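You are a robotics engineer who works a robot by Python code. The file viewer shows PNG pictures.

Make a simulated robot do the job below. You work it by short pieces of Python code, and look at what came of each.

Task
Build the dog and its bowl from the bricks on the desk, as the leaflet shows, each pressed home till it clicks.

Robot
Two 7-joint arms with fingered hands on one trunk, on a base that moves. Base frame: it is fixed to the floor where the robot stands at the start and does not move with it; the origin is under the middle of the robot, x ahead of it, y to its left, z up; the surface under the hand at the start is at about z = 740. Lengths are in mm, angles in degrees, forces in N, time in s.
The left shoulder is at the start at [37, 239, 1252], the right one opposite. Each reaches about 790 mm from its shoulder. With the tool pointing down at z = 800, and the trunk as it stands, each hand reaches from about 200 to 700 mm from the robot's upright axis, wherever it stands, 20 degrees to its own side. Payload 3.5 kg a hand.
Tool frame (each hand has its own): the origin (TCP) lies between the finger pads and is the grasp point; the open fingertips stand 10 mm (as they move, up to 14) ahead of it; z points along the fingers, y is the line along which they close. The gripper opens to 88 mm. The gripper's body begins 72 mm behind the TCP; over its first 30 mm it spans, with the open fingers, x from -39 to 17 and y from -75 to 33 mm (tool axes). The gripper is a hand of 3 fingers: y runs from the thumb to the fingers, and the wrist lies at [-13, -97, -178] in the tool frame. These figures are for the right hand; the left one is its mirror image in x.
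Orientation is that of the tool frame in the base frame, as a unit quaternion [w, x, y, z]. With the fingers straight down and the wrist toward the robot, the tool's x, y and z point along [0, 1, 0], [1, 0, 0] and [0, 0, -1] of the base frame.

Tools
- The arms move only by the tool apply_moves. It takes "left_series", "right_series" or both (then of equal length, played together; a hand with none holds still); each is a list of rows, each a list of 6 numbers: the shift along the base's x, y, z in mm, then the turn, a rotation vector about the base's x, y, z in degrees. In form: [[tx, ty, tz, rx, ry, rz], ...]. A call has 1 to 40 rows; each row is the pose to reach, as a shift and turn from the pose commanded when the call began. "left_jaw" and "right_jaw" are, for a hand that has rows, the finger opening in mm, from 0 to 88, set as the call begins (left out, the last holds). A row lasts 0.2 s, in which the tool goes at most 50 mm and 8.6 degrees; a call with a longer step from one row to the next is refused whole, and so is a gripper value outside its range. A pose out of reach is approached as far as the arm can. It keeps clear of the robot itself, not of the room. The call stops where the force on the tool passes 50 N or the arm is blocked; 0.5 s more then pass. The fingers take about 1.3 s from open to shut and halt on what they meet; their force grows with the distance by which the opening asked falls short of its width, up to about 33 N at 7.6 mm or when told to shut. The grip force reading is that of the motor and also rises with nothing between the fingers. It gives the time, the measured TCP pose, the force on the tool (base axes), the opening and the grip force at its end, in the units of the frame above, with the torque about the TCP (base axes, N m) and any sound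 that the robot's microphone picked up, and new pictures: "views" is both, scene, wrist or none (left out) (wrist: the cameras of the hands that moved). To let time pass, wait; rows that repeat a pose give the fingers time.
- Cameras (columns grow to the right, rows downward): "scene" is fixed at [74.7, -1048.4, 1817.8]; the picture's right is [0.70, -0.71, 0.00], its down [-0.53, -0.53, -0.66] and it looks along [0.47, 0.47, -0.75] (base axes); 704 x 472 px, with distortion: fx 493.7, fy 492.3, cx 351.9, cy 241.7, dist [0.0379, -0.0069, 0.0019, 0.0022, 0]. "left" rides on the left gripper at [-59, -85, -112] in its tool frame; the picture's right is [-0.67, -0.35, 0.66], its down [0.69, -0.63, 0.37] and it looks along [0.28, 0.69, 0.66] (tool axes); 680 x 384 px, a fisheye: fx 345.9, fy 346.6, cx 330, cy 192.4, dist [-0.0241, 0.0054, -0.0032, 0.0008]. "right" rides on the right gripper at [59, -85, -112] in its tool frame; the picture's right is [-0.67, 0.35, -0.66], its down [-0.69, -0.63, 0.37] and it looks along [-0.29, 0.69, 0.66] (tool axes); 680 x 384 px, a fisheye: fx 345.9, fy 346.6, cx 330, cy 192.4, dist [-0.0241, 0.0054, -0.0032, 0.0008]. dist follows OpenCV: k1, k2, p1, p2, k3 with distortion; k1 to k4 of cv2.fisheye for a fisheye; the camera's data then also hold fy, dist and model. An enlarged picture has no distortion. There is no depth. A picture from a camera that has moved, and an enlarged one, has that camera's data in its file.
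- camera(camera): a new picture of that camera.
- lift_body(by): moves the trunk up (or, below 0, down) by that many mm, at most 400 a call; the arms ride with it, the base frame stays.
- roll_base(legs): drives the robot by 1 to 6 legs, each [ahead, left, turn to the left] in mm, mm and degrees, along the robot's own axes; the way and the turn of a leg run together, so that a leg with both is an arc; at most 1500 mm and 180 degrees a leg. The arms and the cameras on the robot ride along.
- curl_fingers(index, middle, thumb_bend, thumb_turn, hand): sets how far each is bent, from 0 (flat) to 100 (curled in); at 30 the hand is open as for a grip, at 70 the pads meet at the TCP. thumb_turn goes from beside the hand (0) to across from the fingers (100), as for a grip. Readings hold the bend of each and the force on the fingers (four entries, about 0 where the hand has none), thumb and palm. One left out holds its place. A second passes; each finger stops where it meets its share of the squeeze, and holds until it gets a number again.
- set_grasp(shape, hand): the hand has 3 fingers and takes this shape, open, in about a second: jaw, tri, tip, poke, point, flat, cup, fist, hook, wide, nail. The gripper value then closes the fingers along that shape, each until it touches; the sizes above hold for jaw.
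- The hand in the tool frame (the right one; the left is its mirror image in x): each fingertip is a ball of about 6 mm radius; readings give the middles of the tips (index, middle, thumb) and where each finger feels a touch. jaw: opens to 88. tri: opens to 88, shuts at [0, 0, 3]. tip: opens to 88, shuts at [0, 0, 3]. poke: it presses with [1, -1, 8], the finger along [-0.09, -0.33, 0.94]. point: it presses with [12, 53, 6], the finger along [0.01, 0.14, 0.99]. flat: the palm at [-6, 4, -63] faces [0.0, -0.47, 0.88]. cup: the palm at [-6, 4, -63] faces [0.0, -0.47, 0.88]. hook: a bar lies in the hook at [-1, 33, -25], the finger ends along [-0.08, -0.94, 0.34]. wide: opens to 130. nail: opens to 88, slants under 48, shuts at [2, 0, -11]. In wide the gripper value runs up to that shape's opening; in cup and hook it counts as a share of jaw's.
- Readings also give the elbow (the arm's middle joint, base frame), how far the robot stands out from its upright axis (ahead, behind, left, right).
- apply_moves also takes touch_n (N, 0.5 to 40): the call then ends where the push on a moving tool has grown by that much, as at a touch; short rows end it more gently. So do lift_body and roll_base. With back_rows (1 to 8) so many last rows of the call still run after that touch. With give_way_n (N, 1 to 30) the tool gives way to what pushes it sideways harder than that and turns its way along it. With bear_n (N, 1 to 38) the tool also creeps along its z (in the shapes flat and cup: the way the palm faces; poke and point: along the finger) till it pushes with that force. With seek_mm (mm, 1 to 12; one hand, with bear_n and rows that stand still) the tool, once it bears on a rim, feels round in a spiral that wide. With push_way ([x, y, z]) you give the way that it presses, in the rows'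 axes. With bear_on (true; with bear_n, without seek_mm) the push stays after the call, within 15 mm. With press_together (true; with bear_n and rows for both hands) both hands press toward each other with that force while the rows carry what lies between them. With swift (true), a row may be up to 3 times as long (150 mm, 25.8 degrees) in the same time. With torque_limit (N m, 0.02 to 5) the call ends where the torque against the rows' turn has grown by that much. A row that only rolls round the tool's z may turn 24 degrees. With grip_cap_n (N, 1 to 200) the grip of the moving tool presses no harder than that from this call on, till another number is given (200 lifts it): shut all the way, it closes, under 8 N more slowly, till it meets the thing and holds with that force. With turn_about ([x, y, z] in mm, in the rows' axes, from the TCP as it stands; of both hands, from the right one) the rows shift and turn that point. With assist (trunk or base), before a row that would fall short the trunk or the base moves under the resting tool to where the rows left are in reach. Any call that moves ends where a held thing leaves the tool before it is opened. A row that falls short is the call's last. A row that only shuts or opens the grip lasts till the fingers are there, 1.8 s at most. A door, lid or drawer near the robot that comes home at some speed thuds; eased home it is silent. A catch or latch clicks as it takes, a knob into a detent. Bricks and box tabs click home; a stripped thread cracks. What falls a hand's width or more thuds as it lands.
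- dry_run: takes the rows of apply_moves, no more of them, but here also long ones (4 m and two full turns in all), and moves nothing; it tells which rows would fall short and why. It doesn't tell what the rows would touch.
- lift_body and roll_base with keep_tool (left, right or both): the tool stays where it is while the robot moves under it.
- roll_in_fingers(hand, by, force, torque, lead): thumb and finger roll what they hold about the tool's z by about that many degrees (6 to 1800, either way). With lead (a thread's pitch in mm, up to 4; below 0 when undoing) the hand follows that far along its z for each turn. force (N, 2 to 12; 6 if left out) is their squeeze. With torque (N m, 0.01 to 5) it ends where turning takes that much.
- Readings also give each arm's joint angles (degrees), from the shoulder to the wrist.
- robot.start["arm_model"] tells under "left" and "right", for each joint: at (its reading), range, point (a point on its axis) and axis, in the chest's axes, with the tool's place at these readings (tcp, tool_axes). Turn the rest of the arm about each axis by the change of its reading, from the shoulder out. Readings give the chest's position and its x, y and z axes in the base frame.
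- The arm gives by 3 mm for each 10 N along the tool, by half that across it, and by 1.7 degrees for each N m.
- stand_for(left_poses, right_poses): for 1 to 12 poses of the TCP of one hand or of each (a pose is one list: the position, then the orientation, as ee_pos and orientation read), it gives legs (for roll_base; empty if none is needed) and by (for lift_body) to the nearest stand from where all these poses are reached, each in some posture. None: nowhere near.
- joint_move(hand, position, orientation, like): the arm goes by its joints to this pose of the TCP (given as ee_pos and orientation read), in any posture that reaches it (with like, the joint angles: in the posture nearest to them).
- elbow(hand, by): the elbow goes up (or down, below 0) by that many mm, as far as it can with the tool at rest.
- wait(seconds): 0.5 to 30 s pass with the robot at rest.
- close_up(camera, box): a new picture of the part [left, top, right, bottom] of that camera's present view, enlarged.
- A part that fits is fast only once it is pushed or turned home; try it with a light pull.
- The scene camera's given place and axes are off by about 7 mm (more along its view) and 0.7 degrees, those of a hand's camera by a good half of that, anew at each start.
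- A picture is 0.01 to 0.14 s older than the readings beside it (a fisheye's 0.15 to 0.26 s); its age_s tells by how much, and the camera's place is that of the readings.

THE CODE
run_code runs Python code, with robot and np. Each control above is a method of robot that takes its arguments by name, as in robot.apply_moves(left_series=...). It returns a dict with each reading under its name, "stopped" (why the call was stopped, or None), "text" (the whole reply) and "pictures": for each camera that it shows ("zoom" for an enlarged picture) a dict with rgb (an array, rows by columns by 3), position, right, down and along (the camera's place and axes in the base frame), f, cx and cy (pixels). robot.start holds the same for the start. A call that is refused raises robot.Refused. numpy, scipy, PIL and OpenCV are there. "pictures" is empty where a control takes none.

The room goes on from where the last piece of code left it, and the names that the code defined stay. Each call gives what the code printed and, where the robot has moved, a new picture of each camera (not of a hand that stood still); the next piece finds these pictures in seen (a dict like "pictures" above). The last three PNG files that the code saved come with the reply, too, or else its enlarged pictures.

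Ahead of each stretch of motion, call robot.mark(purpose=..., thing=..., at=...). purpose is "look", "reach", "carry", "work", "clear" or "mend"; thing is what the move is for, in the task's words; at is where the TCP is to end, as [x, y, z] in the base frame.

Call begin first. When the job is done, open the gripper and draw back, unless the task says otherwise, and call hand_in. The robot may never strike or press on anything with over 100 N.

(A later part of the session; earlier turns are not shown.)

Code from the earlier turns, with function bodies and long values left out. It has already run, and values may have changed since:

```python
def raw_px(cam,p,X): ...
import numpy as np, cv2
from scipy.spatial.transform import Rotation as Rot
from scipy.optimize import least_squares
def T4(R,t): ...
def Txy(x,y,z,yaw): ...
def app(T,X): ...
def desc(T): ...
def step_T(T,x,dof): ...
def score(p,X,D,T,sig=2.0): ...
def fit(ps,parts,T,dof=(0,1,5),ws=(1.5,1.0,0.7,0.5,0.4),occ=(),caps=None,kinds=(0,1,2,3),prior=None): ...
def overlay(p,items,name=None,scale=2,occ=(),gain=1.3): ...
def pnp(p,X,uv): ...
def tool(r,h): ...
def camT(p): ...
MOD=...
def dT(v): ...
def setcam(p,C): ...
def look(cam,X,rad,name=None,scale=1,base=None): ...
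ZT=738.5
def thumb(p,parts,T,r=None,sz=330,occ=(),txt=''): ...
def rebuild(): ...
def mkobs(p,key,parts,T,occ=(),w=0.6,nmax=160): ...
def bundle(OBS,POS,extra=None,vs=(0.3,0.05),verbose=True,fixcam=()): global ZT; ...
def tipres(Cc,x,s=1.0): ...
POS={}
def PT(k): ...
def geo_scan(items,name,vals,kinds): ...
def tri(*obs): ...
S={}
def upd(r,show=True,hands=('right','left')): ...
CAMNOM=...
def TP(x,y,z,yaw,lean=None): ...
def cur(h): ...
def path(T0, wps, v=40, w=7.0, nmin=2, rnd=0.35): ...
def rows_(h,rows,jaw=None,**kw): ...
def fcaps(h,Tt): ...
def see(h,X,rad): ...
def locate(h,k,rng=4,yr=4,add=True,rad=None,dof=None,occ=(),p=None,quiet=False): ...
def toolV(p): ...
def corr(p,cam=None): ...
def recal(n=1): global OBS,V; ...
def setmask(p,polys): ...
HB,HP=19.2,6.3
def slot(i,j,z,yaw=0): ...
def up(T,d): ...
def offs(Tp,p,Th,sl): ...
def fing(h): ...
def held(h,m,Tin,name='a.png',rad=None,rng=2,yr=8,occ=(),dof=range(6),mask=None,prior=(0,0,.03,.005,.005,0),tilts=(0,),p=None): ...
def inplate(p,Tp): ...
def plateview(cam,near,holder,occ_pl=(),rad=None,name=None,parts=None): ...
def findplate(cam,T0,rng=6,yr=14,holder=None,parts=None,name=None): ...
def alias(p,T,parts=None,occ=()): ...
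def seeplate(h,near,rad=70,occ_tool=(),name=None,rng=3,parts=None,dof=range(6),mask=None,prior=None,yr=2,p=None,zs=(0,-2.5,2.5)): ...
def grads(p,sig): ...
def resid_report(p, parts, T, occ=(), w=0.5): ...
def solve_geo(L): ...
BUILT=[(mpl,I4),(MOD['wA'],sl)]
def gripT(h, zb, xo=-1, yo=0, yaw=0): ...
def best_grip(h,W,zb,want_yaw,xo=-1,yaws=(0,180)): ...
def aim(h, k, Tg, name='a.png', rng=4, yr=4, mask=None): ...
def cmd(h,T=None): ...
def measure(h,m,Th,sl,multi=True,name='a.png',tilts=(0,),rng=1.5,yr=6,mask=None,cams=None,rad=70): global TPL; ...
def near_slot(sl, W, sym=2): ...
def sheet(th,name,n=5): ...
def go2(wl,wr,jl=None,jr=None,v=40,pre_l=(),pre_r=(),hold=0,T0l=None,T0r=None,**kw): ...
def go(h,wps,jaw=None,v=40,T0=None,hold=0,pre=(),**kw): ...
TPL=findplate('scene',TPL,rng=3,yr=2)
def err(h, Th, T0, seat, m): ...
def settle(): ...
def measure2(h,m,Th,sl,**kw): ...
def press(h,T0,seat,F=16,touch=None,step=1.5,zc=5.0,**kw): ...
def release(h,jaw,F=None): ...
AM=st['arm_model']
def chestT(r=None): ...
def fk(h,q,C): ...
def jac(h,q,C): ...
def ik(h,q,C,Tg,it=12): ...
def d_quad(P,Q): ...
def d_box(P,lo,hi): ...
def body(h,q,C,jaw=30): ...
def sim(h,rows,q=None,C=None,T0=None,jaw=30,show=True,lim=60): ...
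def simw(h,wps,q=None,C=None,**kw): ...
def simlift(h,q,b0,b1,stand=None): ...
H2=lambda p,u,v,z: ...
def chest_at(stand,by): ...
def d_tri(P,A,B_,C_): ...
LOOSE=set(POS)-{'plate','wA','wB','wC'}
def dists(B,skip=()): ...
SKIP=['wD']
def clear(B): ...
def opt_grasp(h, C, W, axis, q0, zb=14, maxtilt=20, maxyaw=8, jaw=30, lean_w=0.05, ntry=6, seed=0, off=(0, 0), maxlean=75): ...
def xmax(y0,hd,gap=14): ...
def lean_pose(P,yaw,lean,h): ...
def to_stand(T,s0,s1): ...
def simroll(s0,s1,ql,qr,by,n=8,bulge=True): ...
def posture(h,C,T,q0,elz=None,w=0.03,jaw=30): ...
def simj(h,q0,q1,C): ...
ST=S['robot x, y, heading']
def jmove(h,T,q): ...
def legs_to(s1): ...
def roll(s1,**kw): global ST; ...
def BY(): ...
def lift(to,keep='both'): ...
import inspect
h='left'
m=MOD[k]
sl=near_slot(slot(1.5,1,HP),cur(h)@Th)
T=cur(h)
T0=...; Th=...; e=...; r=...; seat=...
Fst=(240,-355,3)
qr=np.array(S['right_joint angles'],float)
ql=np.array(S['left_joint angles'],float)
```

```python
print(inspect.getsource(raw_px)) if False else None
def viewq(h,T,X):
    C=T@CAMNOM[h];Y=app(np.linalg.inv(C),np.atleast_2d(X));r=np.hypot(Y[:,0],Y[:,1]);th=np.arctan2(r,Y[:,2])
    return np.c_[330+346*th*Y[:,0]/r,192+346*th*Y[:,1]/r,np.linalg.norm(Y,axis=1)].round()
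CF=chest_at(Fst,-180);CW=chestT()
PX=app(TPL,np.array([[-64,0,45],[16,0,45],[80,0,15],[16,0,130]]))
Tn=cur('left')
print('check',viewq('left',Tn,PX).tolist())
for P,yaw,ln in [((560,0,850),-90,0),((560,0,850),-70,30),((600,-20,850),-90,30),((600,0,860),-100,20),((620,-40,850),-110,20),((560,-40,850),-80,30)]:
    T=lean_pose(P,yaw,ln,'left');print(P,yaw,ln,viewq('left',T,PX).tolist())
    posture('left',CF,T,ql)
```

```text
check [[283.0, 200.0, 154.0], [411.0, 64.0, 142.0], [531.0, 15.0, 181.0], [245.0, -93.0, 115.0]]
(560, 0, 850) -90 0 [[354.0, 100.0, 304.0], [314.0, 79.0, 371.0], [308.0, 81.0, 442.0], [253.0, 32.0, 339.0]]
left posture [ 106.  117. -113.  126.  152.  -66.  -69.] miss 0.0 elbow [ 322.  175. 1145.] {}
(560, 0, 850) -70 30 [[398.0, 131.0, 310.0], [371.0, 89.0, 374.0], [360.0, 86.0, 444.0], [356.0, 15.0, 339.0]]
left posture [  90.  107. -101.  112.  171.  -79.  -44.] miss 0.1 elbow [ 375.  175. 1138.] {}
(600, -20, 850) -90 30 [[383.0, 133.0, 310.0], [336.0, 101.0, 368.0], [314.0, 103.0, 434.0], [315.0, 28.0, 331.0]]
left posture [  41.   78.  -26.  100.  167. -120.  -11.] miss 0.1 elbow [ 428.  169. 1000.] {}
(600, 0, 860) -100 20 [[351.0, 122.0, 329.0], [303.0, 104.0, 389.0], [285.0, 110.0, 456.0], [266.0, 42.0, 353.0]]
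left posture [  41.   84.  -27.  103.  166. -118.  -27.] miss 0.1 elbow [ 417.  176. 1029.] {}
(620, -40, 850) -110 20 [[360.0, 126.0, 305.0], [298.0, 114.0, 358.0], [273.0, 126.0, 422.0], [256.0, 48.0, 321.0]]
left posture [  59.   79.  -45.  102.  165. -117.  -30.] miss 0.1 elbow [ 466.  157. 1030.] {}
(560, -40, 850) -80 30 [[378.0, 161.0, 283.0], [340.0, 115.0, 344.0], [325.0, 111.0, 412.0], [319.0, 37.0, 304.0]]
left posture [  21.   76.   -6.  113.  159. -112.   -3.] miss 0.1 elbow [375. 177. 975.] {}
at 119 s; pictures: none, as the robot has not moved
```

```python
def ride(T,s0,s1): return Txy(s1[0],s1[1],0,s1[2])@np.linalg.inv(Txy(s0[0],s0[1],0,s0[2]))@T
for P,yaw,ln in [((560,0,850),-45,30),((540,-20,850),-35,30),((560,-20,840),-50,45),((580,-10,850),-55,40),((540,-10,850),-30,15)]:
    T=lean_pose(P,yaw,ln,'left');print(P,yaw,ln,viewq('left',T,PX).tolist())
    TW=up(ride(T,Fst,ST),80)
    q,_,_=simw('left',[up(Tn,50),TW]);simroll(ST,Fst,q,qr,-100)
    q2,e=ik('left',q,CF,T,30);print('  at F',q2.round(),round(e,1),fk('left',q2,CF)[1][3].round())
```

```text
(560, 0, 850) -45 30 [[479.0, 143.0, 296.0], [471.0, 91.0, 360.0], [465.0, 84.0, 430.0], [469.0, 11.0, 323.0]]
left ikerr 23.9 elbow [ 219.  341. 1215.] wrist [ 466.  286. 1078.] q [ 23. 107. -40. 112. 163. -60. -36.] {}
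roll {}
  at F [ 56. 117. -72. 119. 163. -57. -45.] 51.4 [ 331.  169. 1165.]
(540, -20, 850) -35 30 [[480.0, 166.0, 276.0], [486.0, 107.0, 338.0], [488.0, 97.0, 408.0], [488.0, 22.0, 298.0]]
left ikerr 23.6 elbow [ 199.  332. 1248.] wrist [ 421.  267. 1078.] q [ 50. 115. -74. 124. 163. -42. -41.] {}
roll {}
  at F [  83.  124. -102.  130.  163.  -45.  -40.] 5.7 [ 289.  166. 1164.]
(560, -20, 840) -50 45 [[443.0, 181.0, 291.0], [434.0, 131.0, 356.0], [425.0, 124.0, 425.0], [449.0, 51.0, 322.0]]
left ikerr 11.4 elbow [ 232.  346. 1106.] wrist [ 504.  286. 1037.] q [ 15.  85. -21. 102. 163. -86. -10.] {}
roll {}
  at F [  2.  85.  -1. 108. 163. -87.  -8.] 1.8 [ 324.  189. 1017.]
(580, -10, 850) -55 40 [[457.0, 169.0, 305.0], [440.0, 119.0, 368.0], [427.0, 113.0, 437.0], [448.0, 42.0, 332.0]]
left ikerr 7.8 elbow [ 254.  342. 1115.] wrist [ 529.  284. 1058.] q [ 25.  85. -28.  98. 163. -90. -12.] {}
roll {}
  at F [ 11.  87.  -6. 105. 163. -91.  -9.] 4.1 [ 347.  189. 1025.]
(540, -10, 850) -30 15 [[515.0, 118.0, 262.0], [520.0, 52.0, 321.0], [525.0, 40.0, 391.0], [503.0, -37.0, 280.0]]
left ikerr 47.8 elbow [ 178.  319. 1280.] wrist [ 386.  239. 1099.] q [ 43. 122. -67. 135. 149. -23. -36.] {}
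roll {}
  at F [ 55. 132. -76. 140. 161. -23. -51.] 0.0 [ 281.  139. 1214.]
at 119 s; pictures: none, as the robot has not moved
```

```python
lo,hi=np.array(AM['left']['range']).T
def quick(h,q,C,T0,wps):
    me=0;mg=99
    for rw in path(T0,wps):
        w=np.array(rw);q,e=ik(h,q,C,T4(Rot.from_rotvec(np.radians(w[3:])).as_matrix()@T0[:3,:3],T0[:3,3]+w[:3]));me=max(me,e);mg=min(mg,(q-lo).min(),(hi-q).min())
    return q,me,mg
res=[]
for P in[(520,-20,840),(560,0,840),(600,-20,840),(560,40,840),(610,40,850)]:
  for yaw in(-10,-25,-40):
    for ln in(35,50,60):
        T=lean_pose(P,yaw,ln,'left');v=viewq('left',T,PX)
        if v[:,0].max()>640 or v[:,1].min()<15 or v[:,0].min()<400: continue
        TW=up(ride(T,Fst,ST),80)
        q,me,mg=quick('left',ql,CW,Tn,[up(Tn,50),TW])
        q2,e=ik('left',q,CF,T,30)
        res.append((min(mg,(q2-lo).min(),(hi-q2).min()),P,yaw,ln,round(me,1),q.round().tolist(),q2.round().tolist(),v[[0,2]].tolist()))
for r_ in sorted(res,key=lambda r:-r[0])[:10]: print(r_)
```

```text
(np.float64(3.3704473777775092), (610, 40, 850), -10, 60, np.float64(0.1), [68.0, 103.0, -104.0, 97.0, 0.0, 62.0, 103.0], [70.0, 111.0, -102.0, 103.0, 0.0, 63.0, 101.0], [[562.0, 318.0, 332.0], [570.0, 270.0, 470.0]])
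(np.float64(2.8699825952110416), (600, -20, 840), -10, 60, np.float64(0.2), [77.0, 103.0, -115.0, 110.0, 10.0, 49.0, 100.0], [80.0, 111.0, -113.0, 116.0, 8.0, 49.0, 99.0], [[535.0, 334.0, 276.0], [553.0, 275.0, 412.0]])
(np.float64(2.3469729265680144), (600, -20, 840), -10, 50, np.float64(4.3), [90.0, 106.0, -123.0, 115.0, 4.0, 37.0, 107.0], [93.0, 116.0, -121.0, 121.0, -2.0, 37.0, 110.0], [[563.0, 310.0, 267.0], [585.0, 241.0, 400.0]])
(np.float64(1.0), (520, -20, 840), -10, 35, np.float64(64.2), [64.0, 123.0, -100.0, 135.0, -8.0, 20.0, 113.0], [69.0, 132.0, -103.0, 139.0, -5.0, 24.0, 105.0], [[518.0, 198.0, 261.0], [566.0, 140.0, 392.0]])
(np.float64(1.0), (520, -20, 840), -10, 50, np.float64(46.6), [0.0, 121.0, -46.0, 125.0, 25.0, 44.0, 80.0], [5.0, 129.0, -54.0, 130.0, 32.0, 53.0, 65.0], [[490.0, 238.0, 276.0], [532.0, 195.0, 412.0]])
(np.float64(1.0), (520, -20, 840), -10, 60, np.float64(35.1), [-55.0, 102.0, 17.0, 116.0, 1.0, 47.0, 104.0], [-65.0, 91.0, 33.0, 120.0, -9.0, 48.0, 109.0], [[468.0, 261.0, 284.0], [506.0, 228.0, 422.0]])
(np.float64(1.0), (520, -20, 840), -25, 35, np.float64(40.9), [81.0, 119.0, -111.0, 128.0, 163.0, -37.0, -43.0], [94.0, 129.0, -119.0, 132.0, 163.0, -41.0, -39.0], [[479.0, 173.0, 272.0], [507.0, 113.0, 405.0]])
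(np.float64(1.0), (520, -20, 840), -25, 50, np.float64(141.4), [39.0, 112.0, -72.0, 113.0, 163.0, -57.0, -46.0], [75.0, 120.0, -105.0, 119.0, 163.0, -59.0, -47.0], [[455.0, 210.0, 285.0], [480.0, 162.0, 422.0]])
(np.float64(1.0), (520, -20, 840), -25, 60, np.float64(34.2), [-20.0, 75.0, 8.0, 110.0, 163.0, -74.0, -3.0], [-27.0, 72.0, 21.0, 115.0, 163.0, -76.0, -2.0], [[436.0, 231.0, 292.0], [458.0, 192.0, 432.0]])
(np.float64(1.0), (520, -20, 840), -40, 35, np.float64(51.0), [43.0, 113.0, -69.0, 121.0, 163.0, -51.0, -45.0], [86.0, 122.0, -108.0, 127.0, 163.0, -53.0, -44.0], [[437.0, 157.0, 280.0], [445.0, 98.0, 415.0]])
at 119 s; pictures: none, as the robot has not moved
```

```python
def vq(h,T,X):
    C=T@CAMNOM[h];Y=app(np.linalg.inv(C),np.atleast_2d(X));r=np.hypot(Y[:,0],Y[:,1]);th=np.arctan2(r,Y[:,2])
    return np.c_[330+346*th*Y[:,0]/r,192+346*th*Y[:,1]/r,np.linalg.norm(Y,axis=1)]
def parkres(q):
    B,T,p=body('left',q,CF);v=vq('left',T,PX);d=np.concatenate(list(dists(B,()).values()))
    return np.r_[np.maximum(420-v[:,0],0),np.maximum(v[:,0]-630,0),np.maximum(25-v[:,1],0),np.maximum(v[:,1]-355,0),(v[1,2]-300)*0.15,
       np.maximum(lo+25-q,0)*3,np.maximum(q-hi+25,0)*3,(q-ql)*0.1,np.maximum(60-d,0)**2/60,np.maximum(-40-B[B[:,4]>=3,1],0),max(q[1]-85,0)*2,max(840-T[2,3],0)]
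rg=np.random.default_rng(0);out=[]
for t in range(8):
    s=least_squares(parkres,np.clip(ql+(rg.normal(0,40,7) if t else 0),lo+5,hi-5),max_nfev=60);out.append((s.cost,s.x))
for c_,q in sorted(out,key=lambda o:o[0])[:5]:
    B,T,p=body('left',q,CF);print(round(c_),q.round(),T[:3,3].round(),'y',T[:3,1].round(2),'z',T[:3,2].round(2),'elb',p[3].round(),'wr',p[5].round(),vq('left',T,PX).round().tolist())
```

```text
96 [  22.   70.   -0.  112.  139. -120.  117.] [613. -33. 840.] y [ 0.47  0.28 -0.84] z [-0.48 -0.72 -0.51] elb [378. 169. 951.] wr [ 644.   76. 1008.] [[488.0, 335.0, 290.0], [564.0, 305.0, 330.0], [590.0, 271.0, 388.0], [630.0, 355.0, 288.0]]
96 [  22.   70.   -0.  112.  139. -120.  117.] [613. -33. 840.] y [ 0.47  0.28 -0.84] z [-0.48 -0.72 -0.51] elb [378. 169. 951.] wr [ 644.   76. 1008.] [[488.0, 335.0, 290.0], [564.0, 305.0, 330.0], [590.0, 271.0, 388.0], [630.0, 355.0, 288.0]]
107 [  21.   61.    9.  119.  137. -130.   72.] [593. -27. 841.] y [ 0.79 -0.35 -0.5 ] z [-0.59 -0.22 -0.77] elb [376. 151. 909.] wr [ 624.   58. 1023.] [[550.0, 171.0, 258.0], [570.0, 87.0, 304.0], [564.0, 54.0, 368.0], [630.0, 25.0, 253.0]]
167 [  -9.   86.  -72.  112.  -99. -139.  147.] [400. -17. 839.] y [-0.31 -0.73  0.61] z [ 0.94 -0.17  0.28] elb [ 273.  186. 1010.] wr [261.  91. 739.] [[562.0, 119.0, 274.0], [559.0, 66.0, 341.0], [579.0, 24.0, 394.0], [488.0, 99.0, 369.0]]
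167 [  -9.   86.  -72.  112.  -99. -139.  147.] [400. -17. 839.] y [-0.31 -0.73  0.61] z [ 0.94 -0.17  0.28] elb [ 273.  186. 1010.] wr [261.  91. 739.] [[562.0, 119.0, 274.0], [559.0, 66.0, 341.0], [579.0, 24.0, 394.0], [488.0, 99.0, 369.0]]
at 119 s; pictures: none, as the robot has not moved
```

```python
qpk=sorted(out,key=lambda o:o[0])[2][1];TPK=fk('left',qpk,CF)[0]
TW=up(ride(TPK,Fst,ST),80);print(desc(TW))
SKIP[:]=['red']
q,_,_=simw('left',[up(Tn,60),TW]);print(quick('left',ql,CW,Tn,[up(Tn,60),TW])[1:])
simroll(ST,Fst,q,qr,-100)
q2,e=ik('left',q,CF,TPK,30);print('  at F',q2.round(),round(e,1),fk('left',q2,CF)[1][3].round(),clear(body('left',q2,CF)[0]))
Tr0=up(ride(cur('right'),ST,Fst),-80);q3,e=ik('right',qr,CF,Tr0,30);print(desc(Tr0),q3.round(),e,{k:v for k,v in clear(body('right',q3,CF)[0]).items() if v[0]<60})
for yw in(-25,-10):
    Tr=TP(970,-767,ZT+17.5,yw)
    q4,_,_=simw('right',[up(Tr,40),Tr],q3,CF,jaw=48)
    for d_ in(43,133):
        P=app(TPL@slot(10.5,2.5,HP),[0,0,17.5]);Ts=TP(*P,yw+d_)
        print(yw,d_,end=' ');simw('right',[up(Tr,70),TP(700,-560,850,yw+d_*0.6),up(Ts,50),Ts],q4,CF)
```

```text
[488.05, 118.58, 921.17, 77.33, 22.62, -146.99]
left ikerr 0.2 elbow [ 268.  325. 1051.] wrist [ 523.  202. 1103.] q [  24.   71.  -10.  112.  131. -110.   57.] {'build': (4, 'finger')}
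(np.float64(0.18253058040414522), np.float64(8.262709686789123))
roll {}
  at F [  19.   76.    0.  119.  132. -106.   57.] 0.1 [367. 179. 978.] {'leaflet': (128, 'finger'), 'props': (185, 'finger'), 'wall': (357, 'wrist'), 'bin': (366, 'shoulder'), 'cart': (363, 'shoulder'), 'desk': (132, 'hand'), 'dice': (548, 'shoulder'), 'domR': (800, 'finger'), 'tray': (68, 'finger'), 'w23': (508, 'finger'), 'e2': (749, 'finger'), 'tile': (86, 'finger'), 'o1': (410, 'shoulder'), 'br': (209, 'upperarm'), 'ear2': (667, 'finger'), 'L2': (137, 'finger'), 'o2': (582, 'finger'), 'tail': (763, 'shoulder'), 'pink': (582, 'finger'), 'ear1': (122, 'finger'), 'L1': (58, 'finger'), 'blue': (278, 'upperarm'), 'e1': (627, 'finger'), 'o3': (1027, 'shoulder'), 'build': (118, 'finger')}
[720.9, -578.68, 800.2, 132.75, -0.1, -179.95] [ 58.  90. -59. 126.  80. -44.  32.] 0.04133315776068131 {'leaflet': (42, 'finger')}
right ikerr 0.1 elbow [ 597. -764.  995.] wrist [ 877. -738.  934.] q [ 72.  58. -61.  52.  72. -59.  64.] {'leaflet': (32, 'finger'), 'wall': (59, 'finger'), 'domR': (3, 'finger'), 'pink': (40, 'finger'), 'e1': (40, 'finger')}
-25 43 right ikerr 38.3 elbow [ 636. -567.  935.] wrist [ 455. -344.  941.] q [  80.   19.  -89.  134.   80. -140.  163.] {'domR': (7, 'finger'), 'build': (4, 'finger')}
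-25 133 right ikerr 0.1 elbow [ 621. -675.  933.] wrist [ 585. -391.  941.] q [ 71.  38. -72. 126.  86. -67.  12.] {'leaflet': (54, 'finger'), 'domR': (7, 'finger'), 'build': (3, 'finger')}
right ikerr 0.1 elbow [ 592. -771.  996.] wrist [ 872. -763.  934.] q [ 71.  60. -61.  51.  83. -50.  39.] {'leaflet': (32, 'finger'), 'wall': (56, 'finger'), 'domR': (10, 'finger'), 'e2': (59, 'finger'), 'pink': (40, 'finger'), 'e1': (40, 'finger')}
-10 43 right ikerr 44.1 elbow [ 622. -606.  908.] wrist [ 469. -366.  941.] q [  73.   24.  -84.  136.   65. -125.  132.] {'leaflet': (59, 'finger'), 'domR': (12, 'finger'), 'build': (4, 'finger')}
-10 133 right ikerr 0.2 elbow [ 625. -663.  933.] wrist [ 606. -377.  941.] q [ 72.  36. -71. 120. 101. -71.  -8.] {'leaflet': (54, 'finger'), 'domR': (12, 'finger'), 'build': (3, 'finger')}
at 119 s; pictures: none, as the robot has not moved
```

```python
robot.mark(purpose='clear',thing='fourth leg',at=[float(v) for v in TW[:3,3]])
release('left',28)
go('left',[up(cur('left'),60),TW])
robot.mark(purpose='reach',thing='red round 2x2 brick (bowl)',at=[970,-767,756])
roll(Fst)
lift(-180,keep=None)
```

```text
t 119.8 stopped None
  left [491.7, -166.7, 761.6] [11.  -2.1  0.7] F [0.0, 0.6, -0.4] T [0.02, 0.02, 0.0] w 26.6 g 0.0 elb [370.7, 108.9, 911.4]
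  > left joints allow a turn about the tool's z of : [200.0, -40.0]
t 123.1 stopped None
  left [488.1, 118.1, 919.0] [-26.9  30.1 -26.8] F [0.4, 0.2, 0.3] T [-0.04, 0.0, -0.01] w 28.9 g 0.1 elb [265.3, 322.7, 1046.6]
  > left joints allow a turn about the tool's z of : [50.0, -120.0]
t 125.3 stopped None
  right [723.8, -576.7, 880.0] [43.   0.   0.1] F [0.5, 0.1, -1.2] T [-0.01, -0.01, -0.04] w 29.2 g 0.0 elb [469.8, -853.1, 1140.5]
  left [594.3, -25.1, 919.0] [-23.8  30.1 -26.9] F [-0.4, -0.5, -0.2] T [0.02, -0.02, 0.01] w 28.9 g 0.1 elb [360.6, 169.9, 1046.7]
 stand [245.2, -351.5, 3.3]
t 126.8 stopped None
  right [723.5, -576.2, 804.0] [43.  -0.4  0. ] F [0.3, 0.2, 0.4] T [0.0, 0.0, 0.02] w 29.2 g 0.0 elb [474.5, -861.0, 1059.1]
  left [593.1, -25.9, 842.6] [-23.9  29.9 -26.9] F [-0.2, 0.5, -0.8] T [0.0, 0.03, 0.0] w 28.9 g 0.1 elb [369.5, 191.3, 1081.5]
 by -180.0 [292.7, -347.8, 1060.8]
at 127 s; pictures: scene, right, left
```

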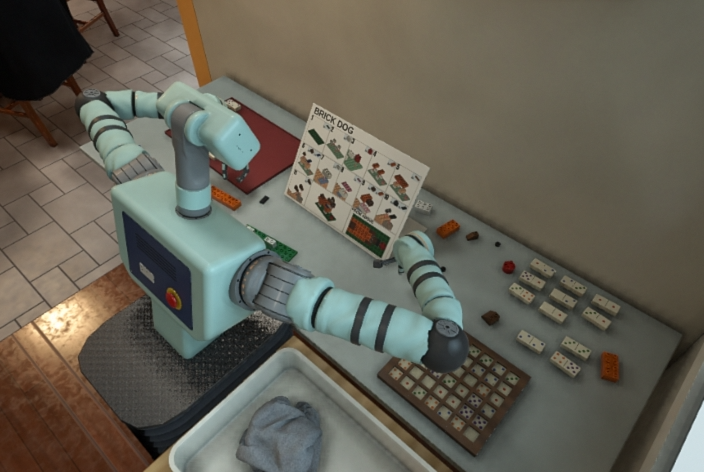

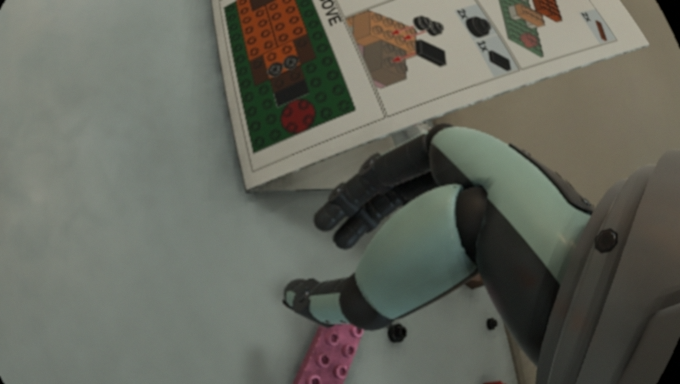

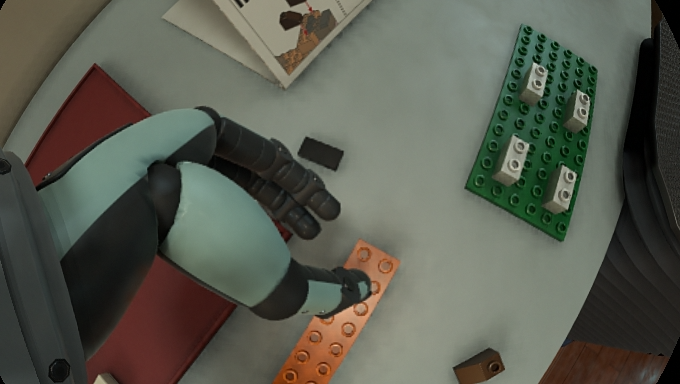

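```python
h='right';k='red';m=MOD[k]
def gripfor(h,k,yaw,zb=17.5,xo=-1,lean=0):
    Tt=lean_pose((0,0,0),yaw,lean,h);W=PT(k)
    # contact centre (tool xo,0,3) lies zb-3 over the piece's bottom centre
    Tt[:3,3]=app(W,[0,0,zb-3])-Tt[:3,:3]@np.array([xo if h=='right' else -xo,0,3])
    return np.linalg.inv(Tt)@W,Tt
Tg,Tt=gripfor(h,k,-15,17.5,-2)
T=cur(h);wp=[TP(800,-690,810,15),up(Tt,30)]
simw(h,wp,jaw=48)
go(h,wp,jaw=48);settle()
T0,Tt=aim(h,k,Tg,rng=6,yr=8)
```

```text
right ikerr 0.0 elbow [ 588. -775.  999.] wrist [ 872. -752.  964.] q [ 69.  62. -52.  56.  77. -60.  49.] {'leaflet': (36, 'finger'), 'wall': (57, 'finger'), 'dice': (45, 'finger'), 'domR': (22, 'finger'), 'pink': (48, 'finger'), 'e1': (53, 'finger')}
t 129.3 stopped None
  right [969.2, -764.3, 784.5] [-15.1   0.7   0.1] F [0.2, 1.2, 0.3] T [-0.01, 0.0, -0.02] w 46.4 g 0.0 elb [585.5, -779.2, 997.9]
  > right joints allow a turn about the tool's z of : [60.0, -40.0]
red [965.17, -764.0, 738.88, -32.39, 0.0, 0.0] d [-3.32  2.31  0.16] 0.08 266 278
at 130 s; pictures: scene, right, a.png
```

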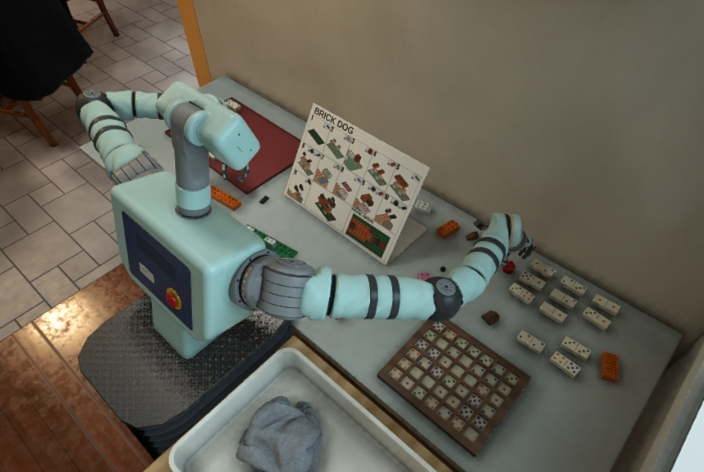

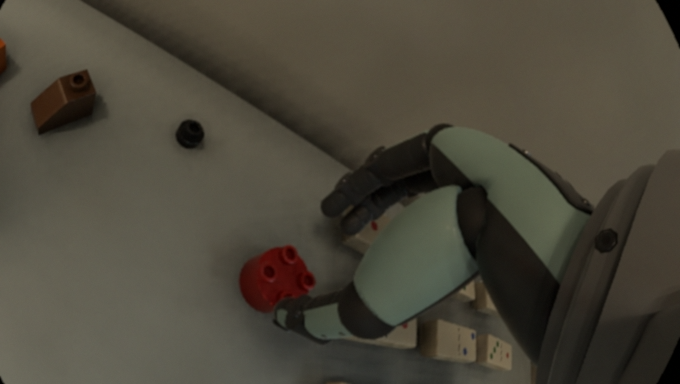

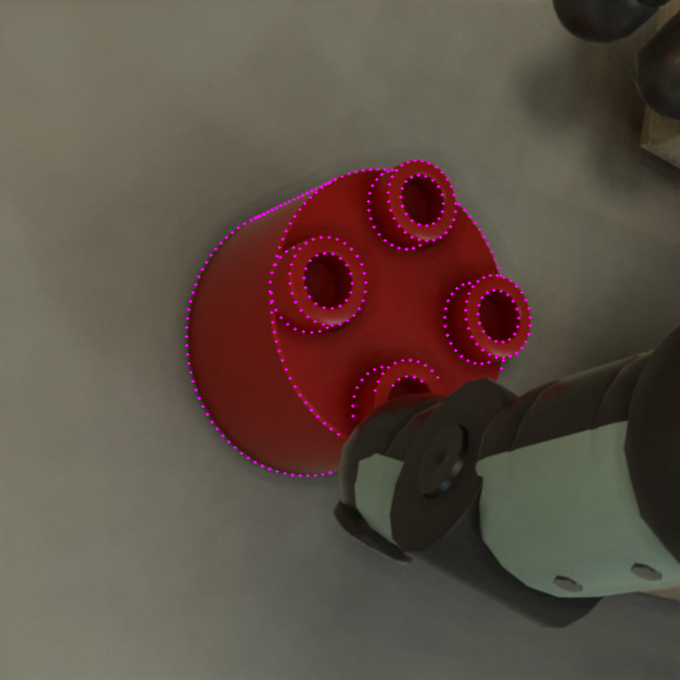

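```python
for kk in('ear2','e2'):
    p_,T_=locate(h,kk,rng=6,yr=6 if kk=='ear2' else 0,add=False,dof=(0,1,2,5) if kk=='ear2' else (0,1,2))
    d=desc(T_);POS[kk]=np.array([d[0],d[1],d[3]])
go(h,Tt,T0=T0,v=22)
rows_(h,[[0,0,0]],jaw=0,grip_cap_n=12)
settle()
Th,ph=held(h,m,Tg,yr=12)
W=cur(h)@Th
sl=near_slot(slot(10.5,2.5,HP),Txy(0,0,0,133)@W,4);seat=TPL@sl@np.linalg.inv(Th);print(desc(seat))
T=cur(h);wp=[up(T,70),TP(720,-600,850,65),up(seat,55),up(seat,7.5)]
simw(h,wp,jaw=30)
```

```text
right ear2 [989.61, -624.93, 738.66, 147.1, 0.0, 0.0] d [-3.05  2.   -0.07] 0.064 195 210
right e2 [1021.48, -692.36, 737.7, 146.62, 0.0, 0.0] d [-1.99  2.24 -1.02] 0.096 116 123
t 131.3 stopped None
  right [964.1, -762.8, 756.0] [-14.5  -0.1  -0.1] F [0.7, -0.5, 0.4] T [0.02, 0.0, 0.02] w 46.4 g 0.0 elb [579.3, -776.4, 986.5]
  > right joints allow a turn about the tool's z of : [60.0, -40.0]
t 132.6 stopped None
  right [964.2, -762.9, 756.0] [-14.5  -0.1   0.1] F [-0.3, 0.2, 0.3] T [-0.01, -0.02, 0.0] w 26.7 g 10.0 elb [579.3, -776.4, 986.5]
  > left_mean force : [0.14, -0.31, 0.2]
  > right_mean force : [0.1, 0.07, -0.14]
  > right_touch : [[4.7, 13.7, 3.7], [-6.8, 13.0, 3.1], [-0.3, -16.5, 2.1]]
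  > right joints allow a turn about the tool's z of : [60.0, -40.0]
held: world [966.42, -763.11, 739.61, -31.6, -0.5, -0.2] tool [-1.63, -0.11, 16.86, 107.1, 0.34, 179.63] 0.068 221 237 0.0533
[541.73, -302.92, 762.54, -151.89, -0.46, -179.78]
right ikerr 0.2 elbow [ 615. -666.  913.] wrist [ 599. -381.  948.] q [ 67.  36. -66. 124.  97. -77.   0.] {'domR': (14, 'finger'), 'build': (10, 'finger')}
at 133 s; pictures: scene, right, a.png
```

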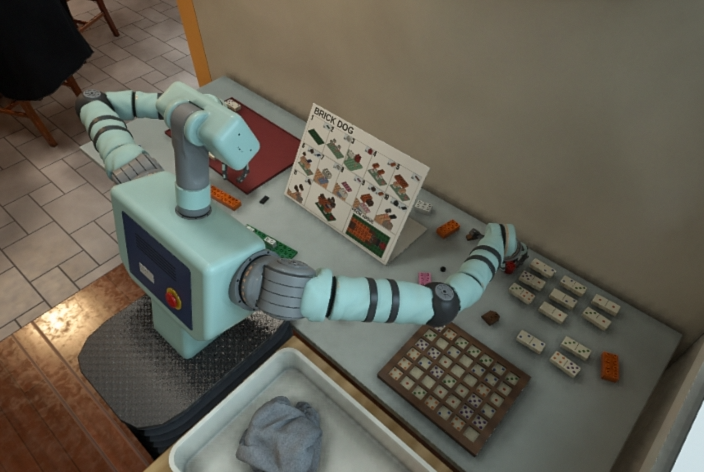

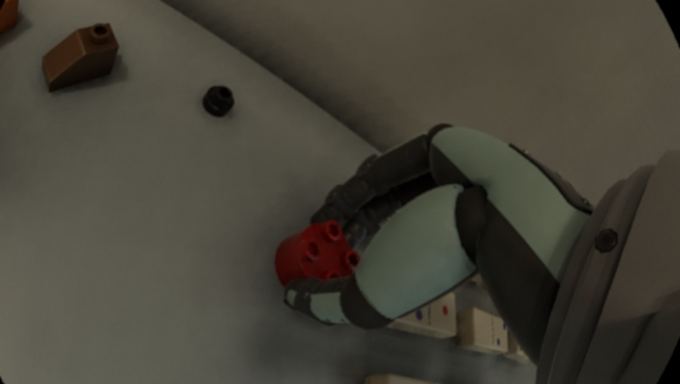

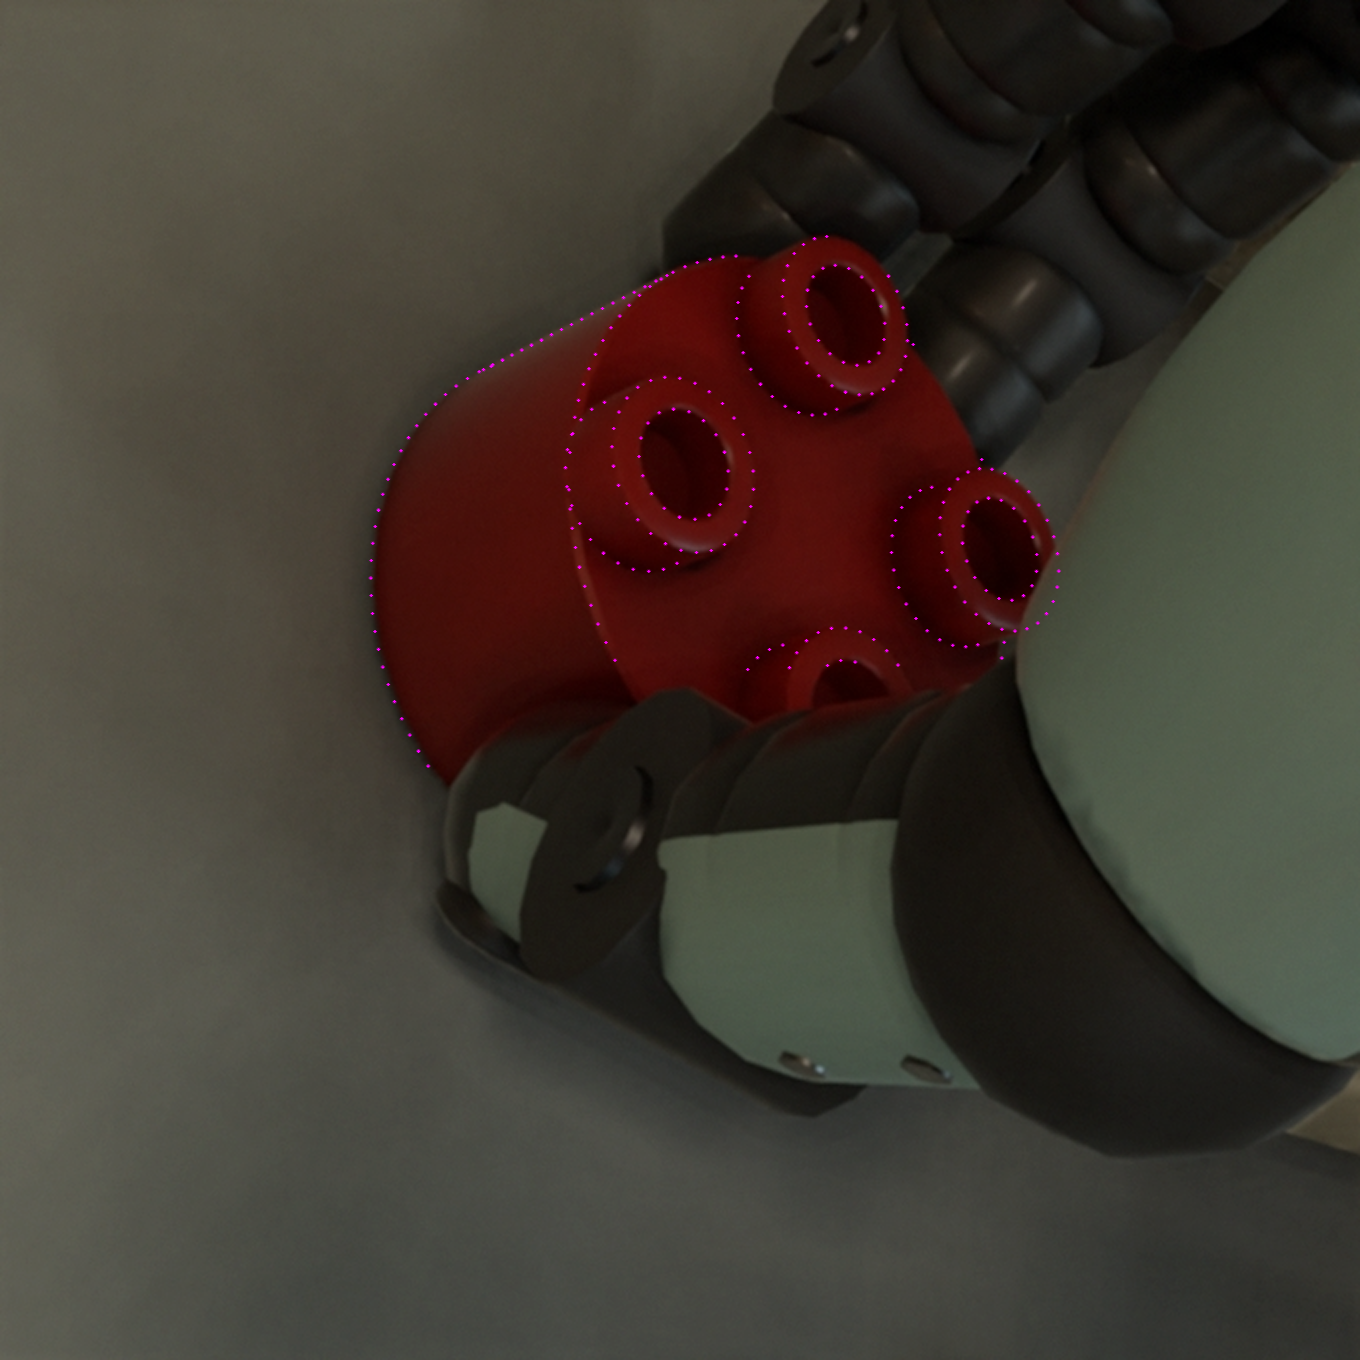

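```python
T_=findplate('left',TPL,rng=6,yr=2);d=desc(T_);TPL=Txy(d[0],d[1],TPL[2,3],d[3])
seat=TPL@sl@np.linalg.inv(Th)
wp=[up(T,70),TP(720,-600,850,65),up(seat,55),up(seat,7.5)]
robot.mark(purpose='carry',thing='red round 2x2 brick (bowl)',at=[float(v) for v in seat[:3,3]])
go(h,wp)
Th,T0,seat,Tp,e=measure2(h,m,Th,sl,cams=['left'])
```

```text
left plate [526.9, -226.93, 739.0, -78.9, 0.0, 0.0] 0.282 4112 4770
t 139.2 stopped None
  right [540.7, -306.6, 770.6] [1.181e+02 1.000e-01 5.000e-01] F [0.0, -0.1, -0.5] T [0.0, 0.02, -0.02] w 24.5 g 12.2 elb [613.1, -669.6, 918.4]
  > right_touch : [[4.1, 14.3, 2.9], [-7.9, 14.3, 3.0], [-0.3, -16.6, 1.5]]
  > right joints allow a turn about the tool's z of : [90.0, -250.0]
plate [527.83, -225.76, 739.61, -78.94, 0.14, 0.1] 0.117 1310 2039 age 0.179
held: world [545.22, -305.19, 753.32, 101.12, 0.03, -0.41] tool [-2.66, 0.07, 17.14, 107.02, 0.2, 179.16] 0.062 218 239 0.0501
 single brick - seat: xyz [ 2.06 -0.9   7.62] rot [-0.11 -0.34  0.06]
left plate [525.21, -225.91, 738.17, -79.01, 0.09, 0.13] 0.091 2717 2858
 multi 0.116 brick - seat: xyz [ 1.99 -1.08  7.83] rot [-0.07 -0.35 -0.07]
 miss,zmin,zmax [2.27, 7.77, 7.89] F [0.6, -0.1, -0.9]
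at 140 s; pictures: scene, right, a.png
```

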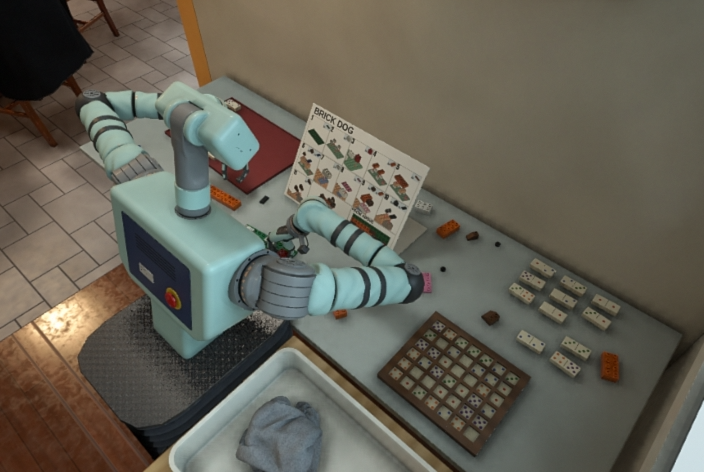

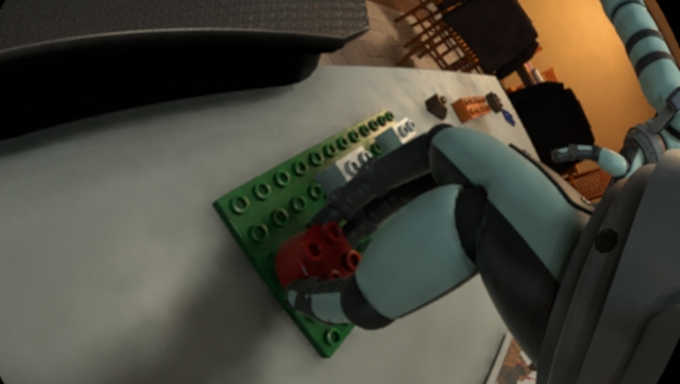

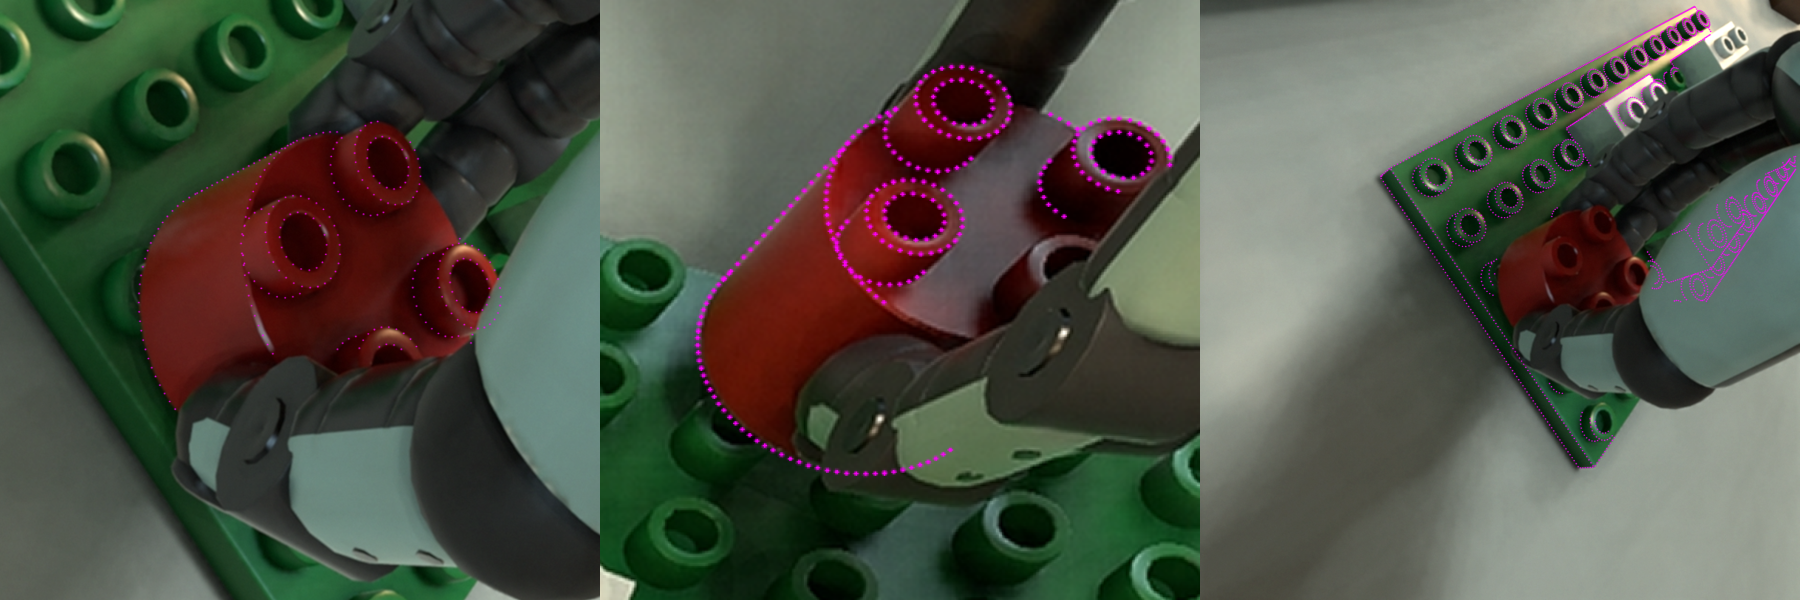

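```python
def finish(thing,cams,F=16,tol=0.7,zc=5.3,**kw):
    global Th,T0,seat,Tp,e,r
    go(h,up(seat,zc),T0=T0,v=10)
    Th,T0,seat,Tp,e=measure2(h,m,Th,sl,cams=cams,**kw)
    if e[0]<tol:
        robot.mark(purpose='work',thing='press home: '+thing,at=[float(v) for v in seat[:3,3]])
        r=press(h,T0,seat,F)
        Th,T0,seat,Tp,e=measure2(h,m,Th,sl,cams=cams,**kw)
finish('red round brick',['left'],F=18)
```

```text
t 140.5 stopped None
  right [539.5, -305.2, 767.7] [1.181e+02 1.000e-01 5.000e-01] F [-0.4, 0.3, -1.0] T [0.03, -0.02, 0.01] w 24.6 g 11.8 elb [616.5, -670.2, 917.1]
  > right_touch : [[4.1, 14.3, 2.3], [-7.8, 13.9, 2.8], [-0.6, -16.8, 2.2]]
  > right joints allow a turn about the tool's z of : [110.0, -250.0]
plate [528.06, -225.3, 739.78, -79.01, 0.25, 0.18] 0.117 1273 2073 age 0.203
held: world [543.13, -303.71, 750.98, 101.65, 0.02, -0.5] tool [-2.75, 0.13, 17.13, 106.46, 0.12, 179.09] 0.058 210 238 0.0497
 single brick - seat: xyz [-0.17  0.15  5.26] rot [-0.2  -0.37  0.66]
left plate [525.15, -225.99, 738.22, -79.0, 0.08, 0.12] 0.087 2647 2801
 multi 0.114 brick - seat: xyz [-0.24 -0.08  5.56] rot [-0.12 -0.41  0.66]
 miss,zmin,zmax [0.36, 5.48, 5.64] F [0.4, 0.6, -0.2]
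t 143.4 stopped None
  right [537.9, -303.2, 761.6] [117.7  -0.2   0.9] F [-1.0, -0.4, 13.7] T [0.02, -0.02, 0.02] w 25.1 g 12.0 elb [610.4, -670.9, 914.4]
  > right_touch : [[3.5, 13.0, 2.3], [-7.9, 14.1, 1.6], [0.2, -16.8, 1.4]]
  > right joints allow a turn about the tool's z of : [120.0, -250.0]
  > heard : click
plate [527.96, -224.77, 739.52, -79.29, 0.29, 0.12] 0.135 1177 1993 age 0.196
held: world [542.95, -304.36, 746.28, 100.65, 0.27, -0.02] tool [-2.07, -1.51, 13.87, 107.08, -0.48, 178.93] 0.058 175 214 0.0456
 single brick - seat: xyz [ 0.14 -0.95  0.86] rot [-0.57  0.   -0.05]
left plate [525.32, -226.09, 738.24, -79.25, 0.08, 0.13] 0.089 2595 2737
 multi 0.111 brick - seat: xyz [ 0.13 -0.77  0.88] rot [-0.1   0.05 -0.11]
 miss,zmin,zmax [0.79, 0.86, 0.9] F [-0.6, -0.2, 13.9]
at 144 s; pictures: scene, right, a.png
```

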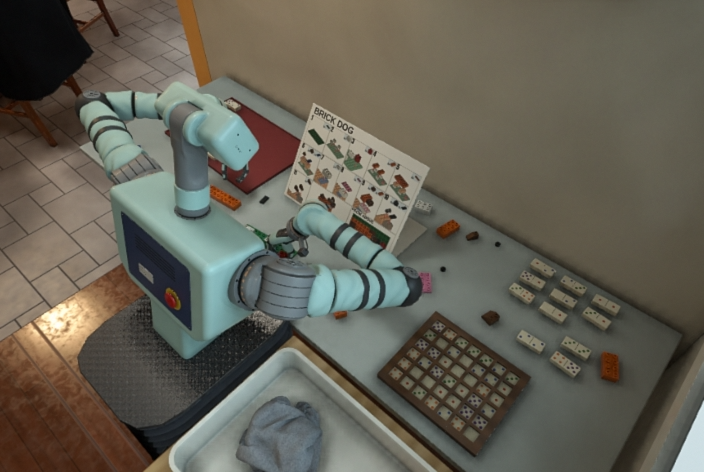

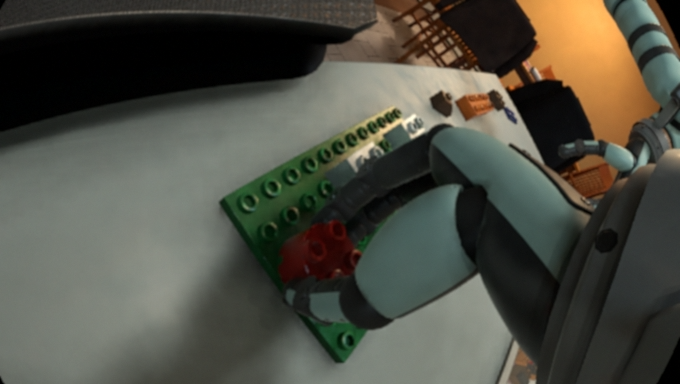

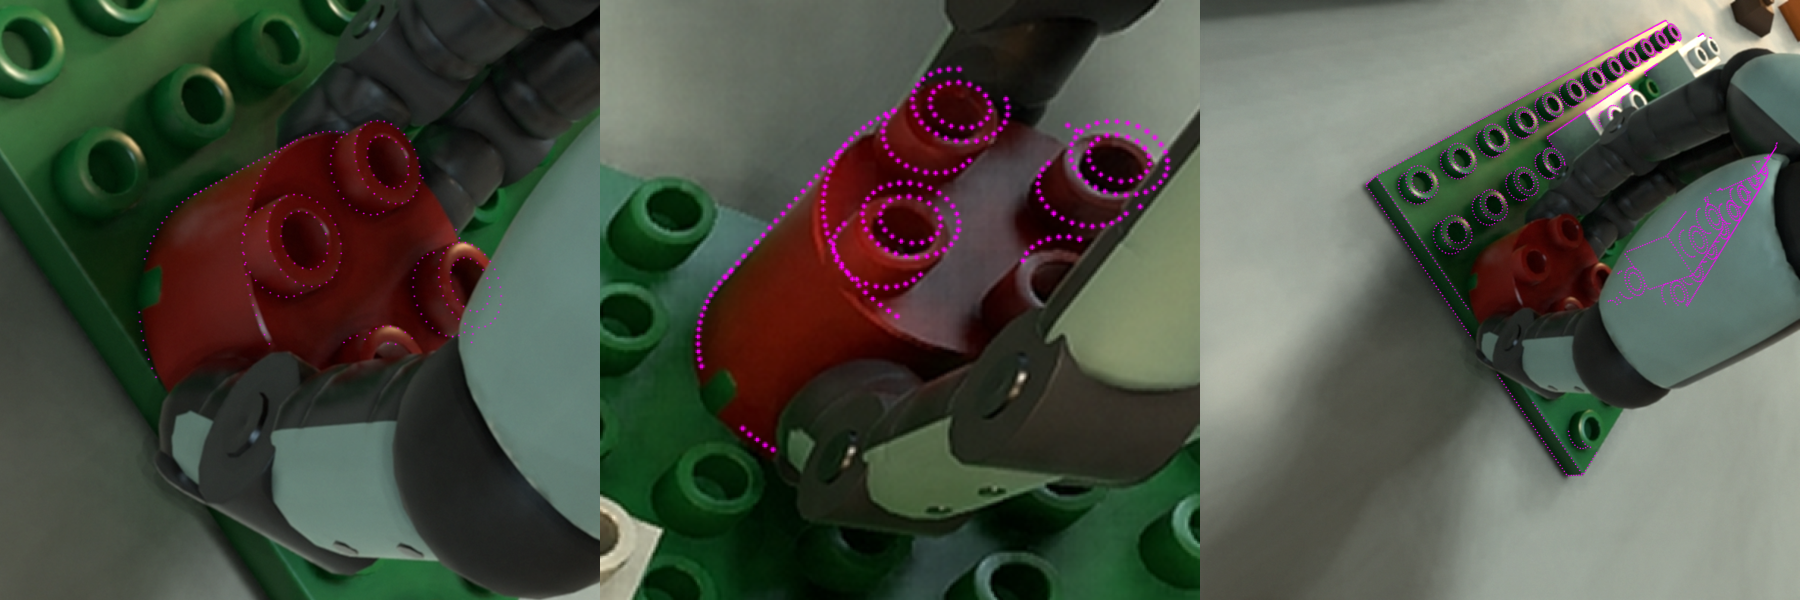

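```python
def verify(m,sl,cams,holder=None,name='a.png',parts=None):
    parts=parts or [b for b in BUILT if b[1] is not sl]
    near=(TPL@sl)[:3,3];vs=[]
    for cam in cams:
        q,Tq=plateview(cam,near,holder,[(m,sl)],110 if cam=='scene' else 70,parts=parts);vs.append(inplate(q,Tq))
    Bp,inf=fit(vs,m,sl,dof=range(6),ws=(1.2,1,.8,.6,.5,.4),occ=parts,prior=(.1,.1,.1,.1,.1,.1))
    D=np.linalg.inv(sl)@Bp;C=np.array([[x*m.a,y*m.b,0] for x in(-1,1) for y in(-1,1)])
    print('verify: xyz',D[:3,3].round(2),'rot',Rot.from_matrix(D[:3,:3]).as_rotvec(degrees=True).round(2),'corner z',app(D,C)[:,2].round(2),inf['med'],inf['used'],inf['n'])
    if name: sheet([thumb(v,m,Bp,sz=600,occ=parts) for v in vs],name,len(vs))
    return Bp
verify(m,sl,['right','left'],'right');
```

```text
right plate [527.93, -224.79, 739.51, -79.27, 0.26, 0.07] 0.126 1176 1978
left plate [525.34, -226.09, 738.24, -79.25, 0.08, 0.13] 0.083 2594 2727
verify: xyz [0.01 0.05 0.1 ] rot [0.23 0.11 0.11] corner z [0.07 0.2  0.01 0.13] 0.123 336 412
at 144 s; pictures: a.png
```

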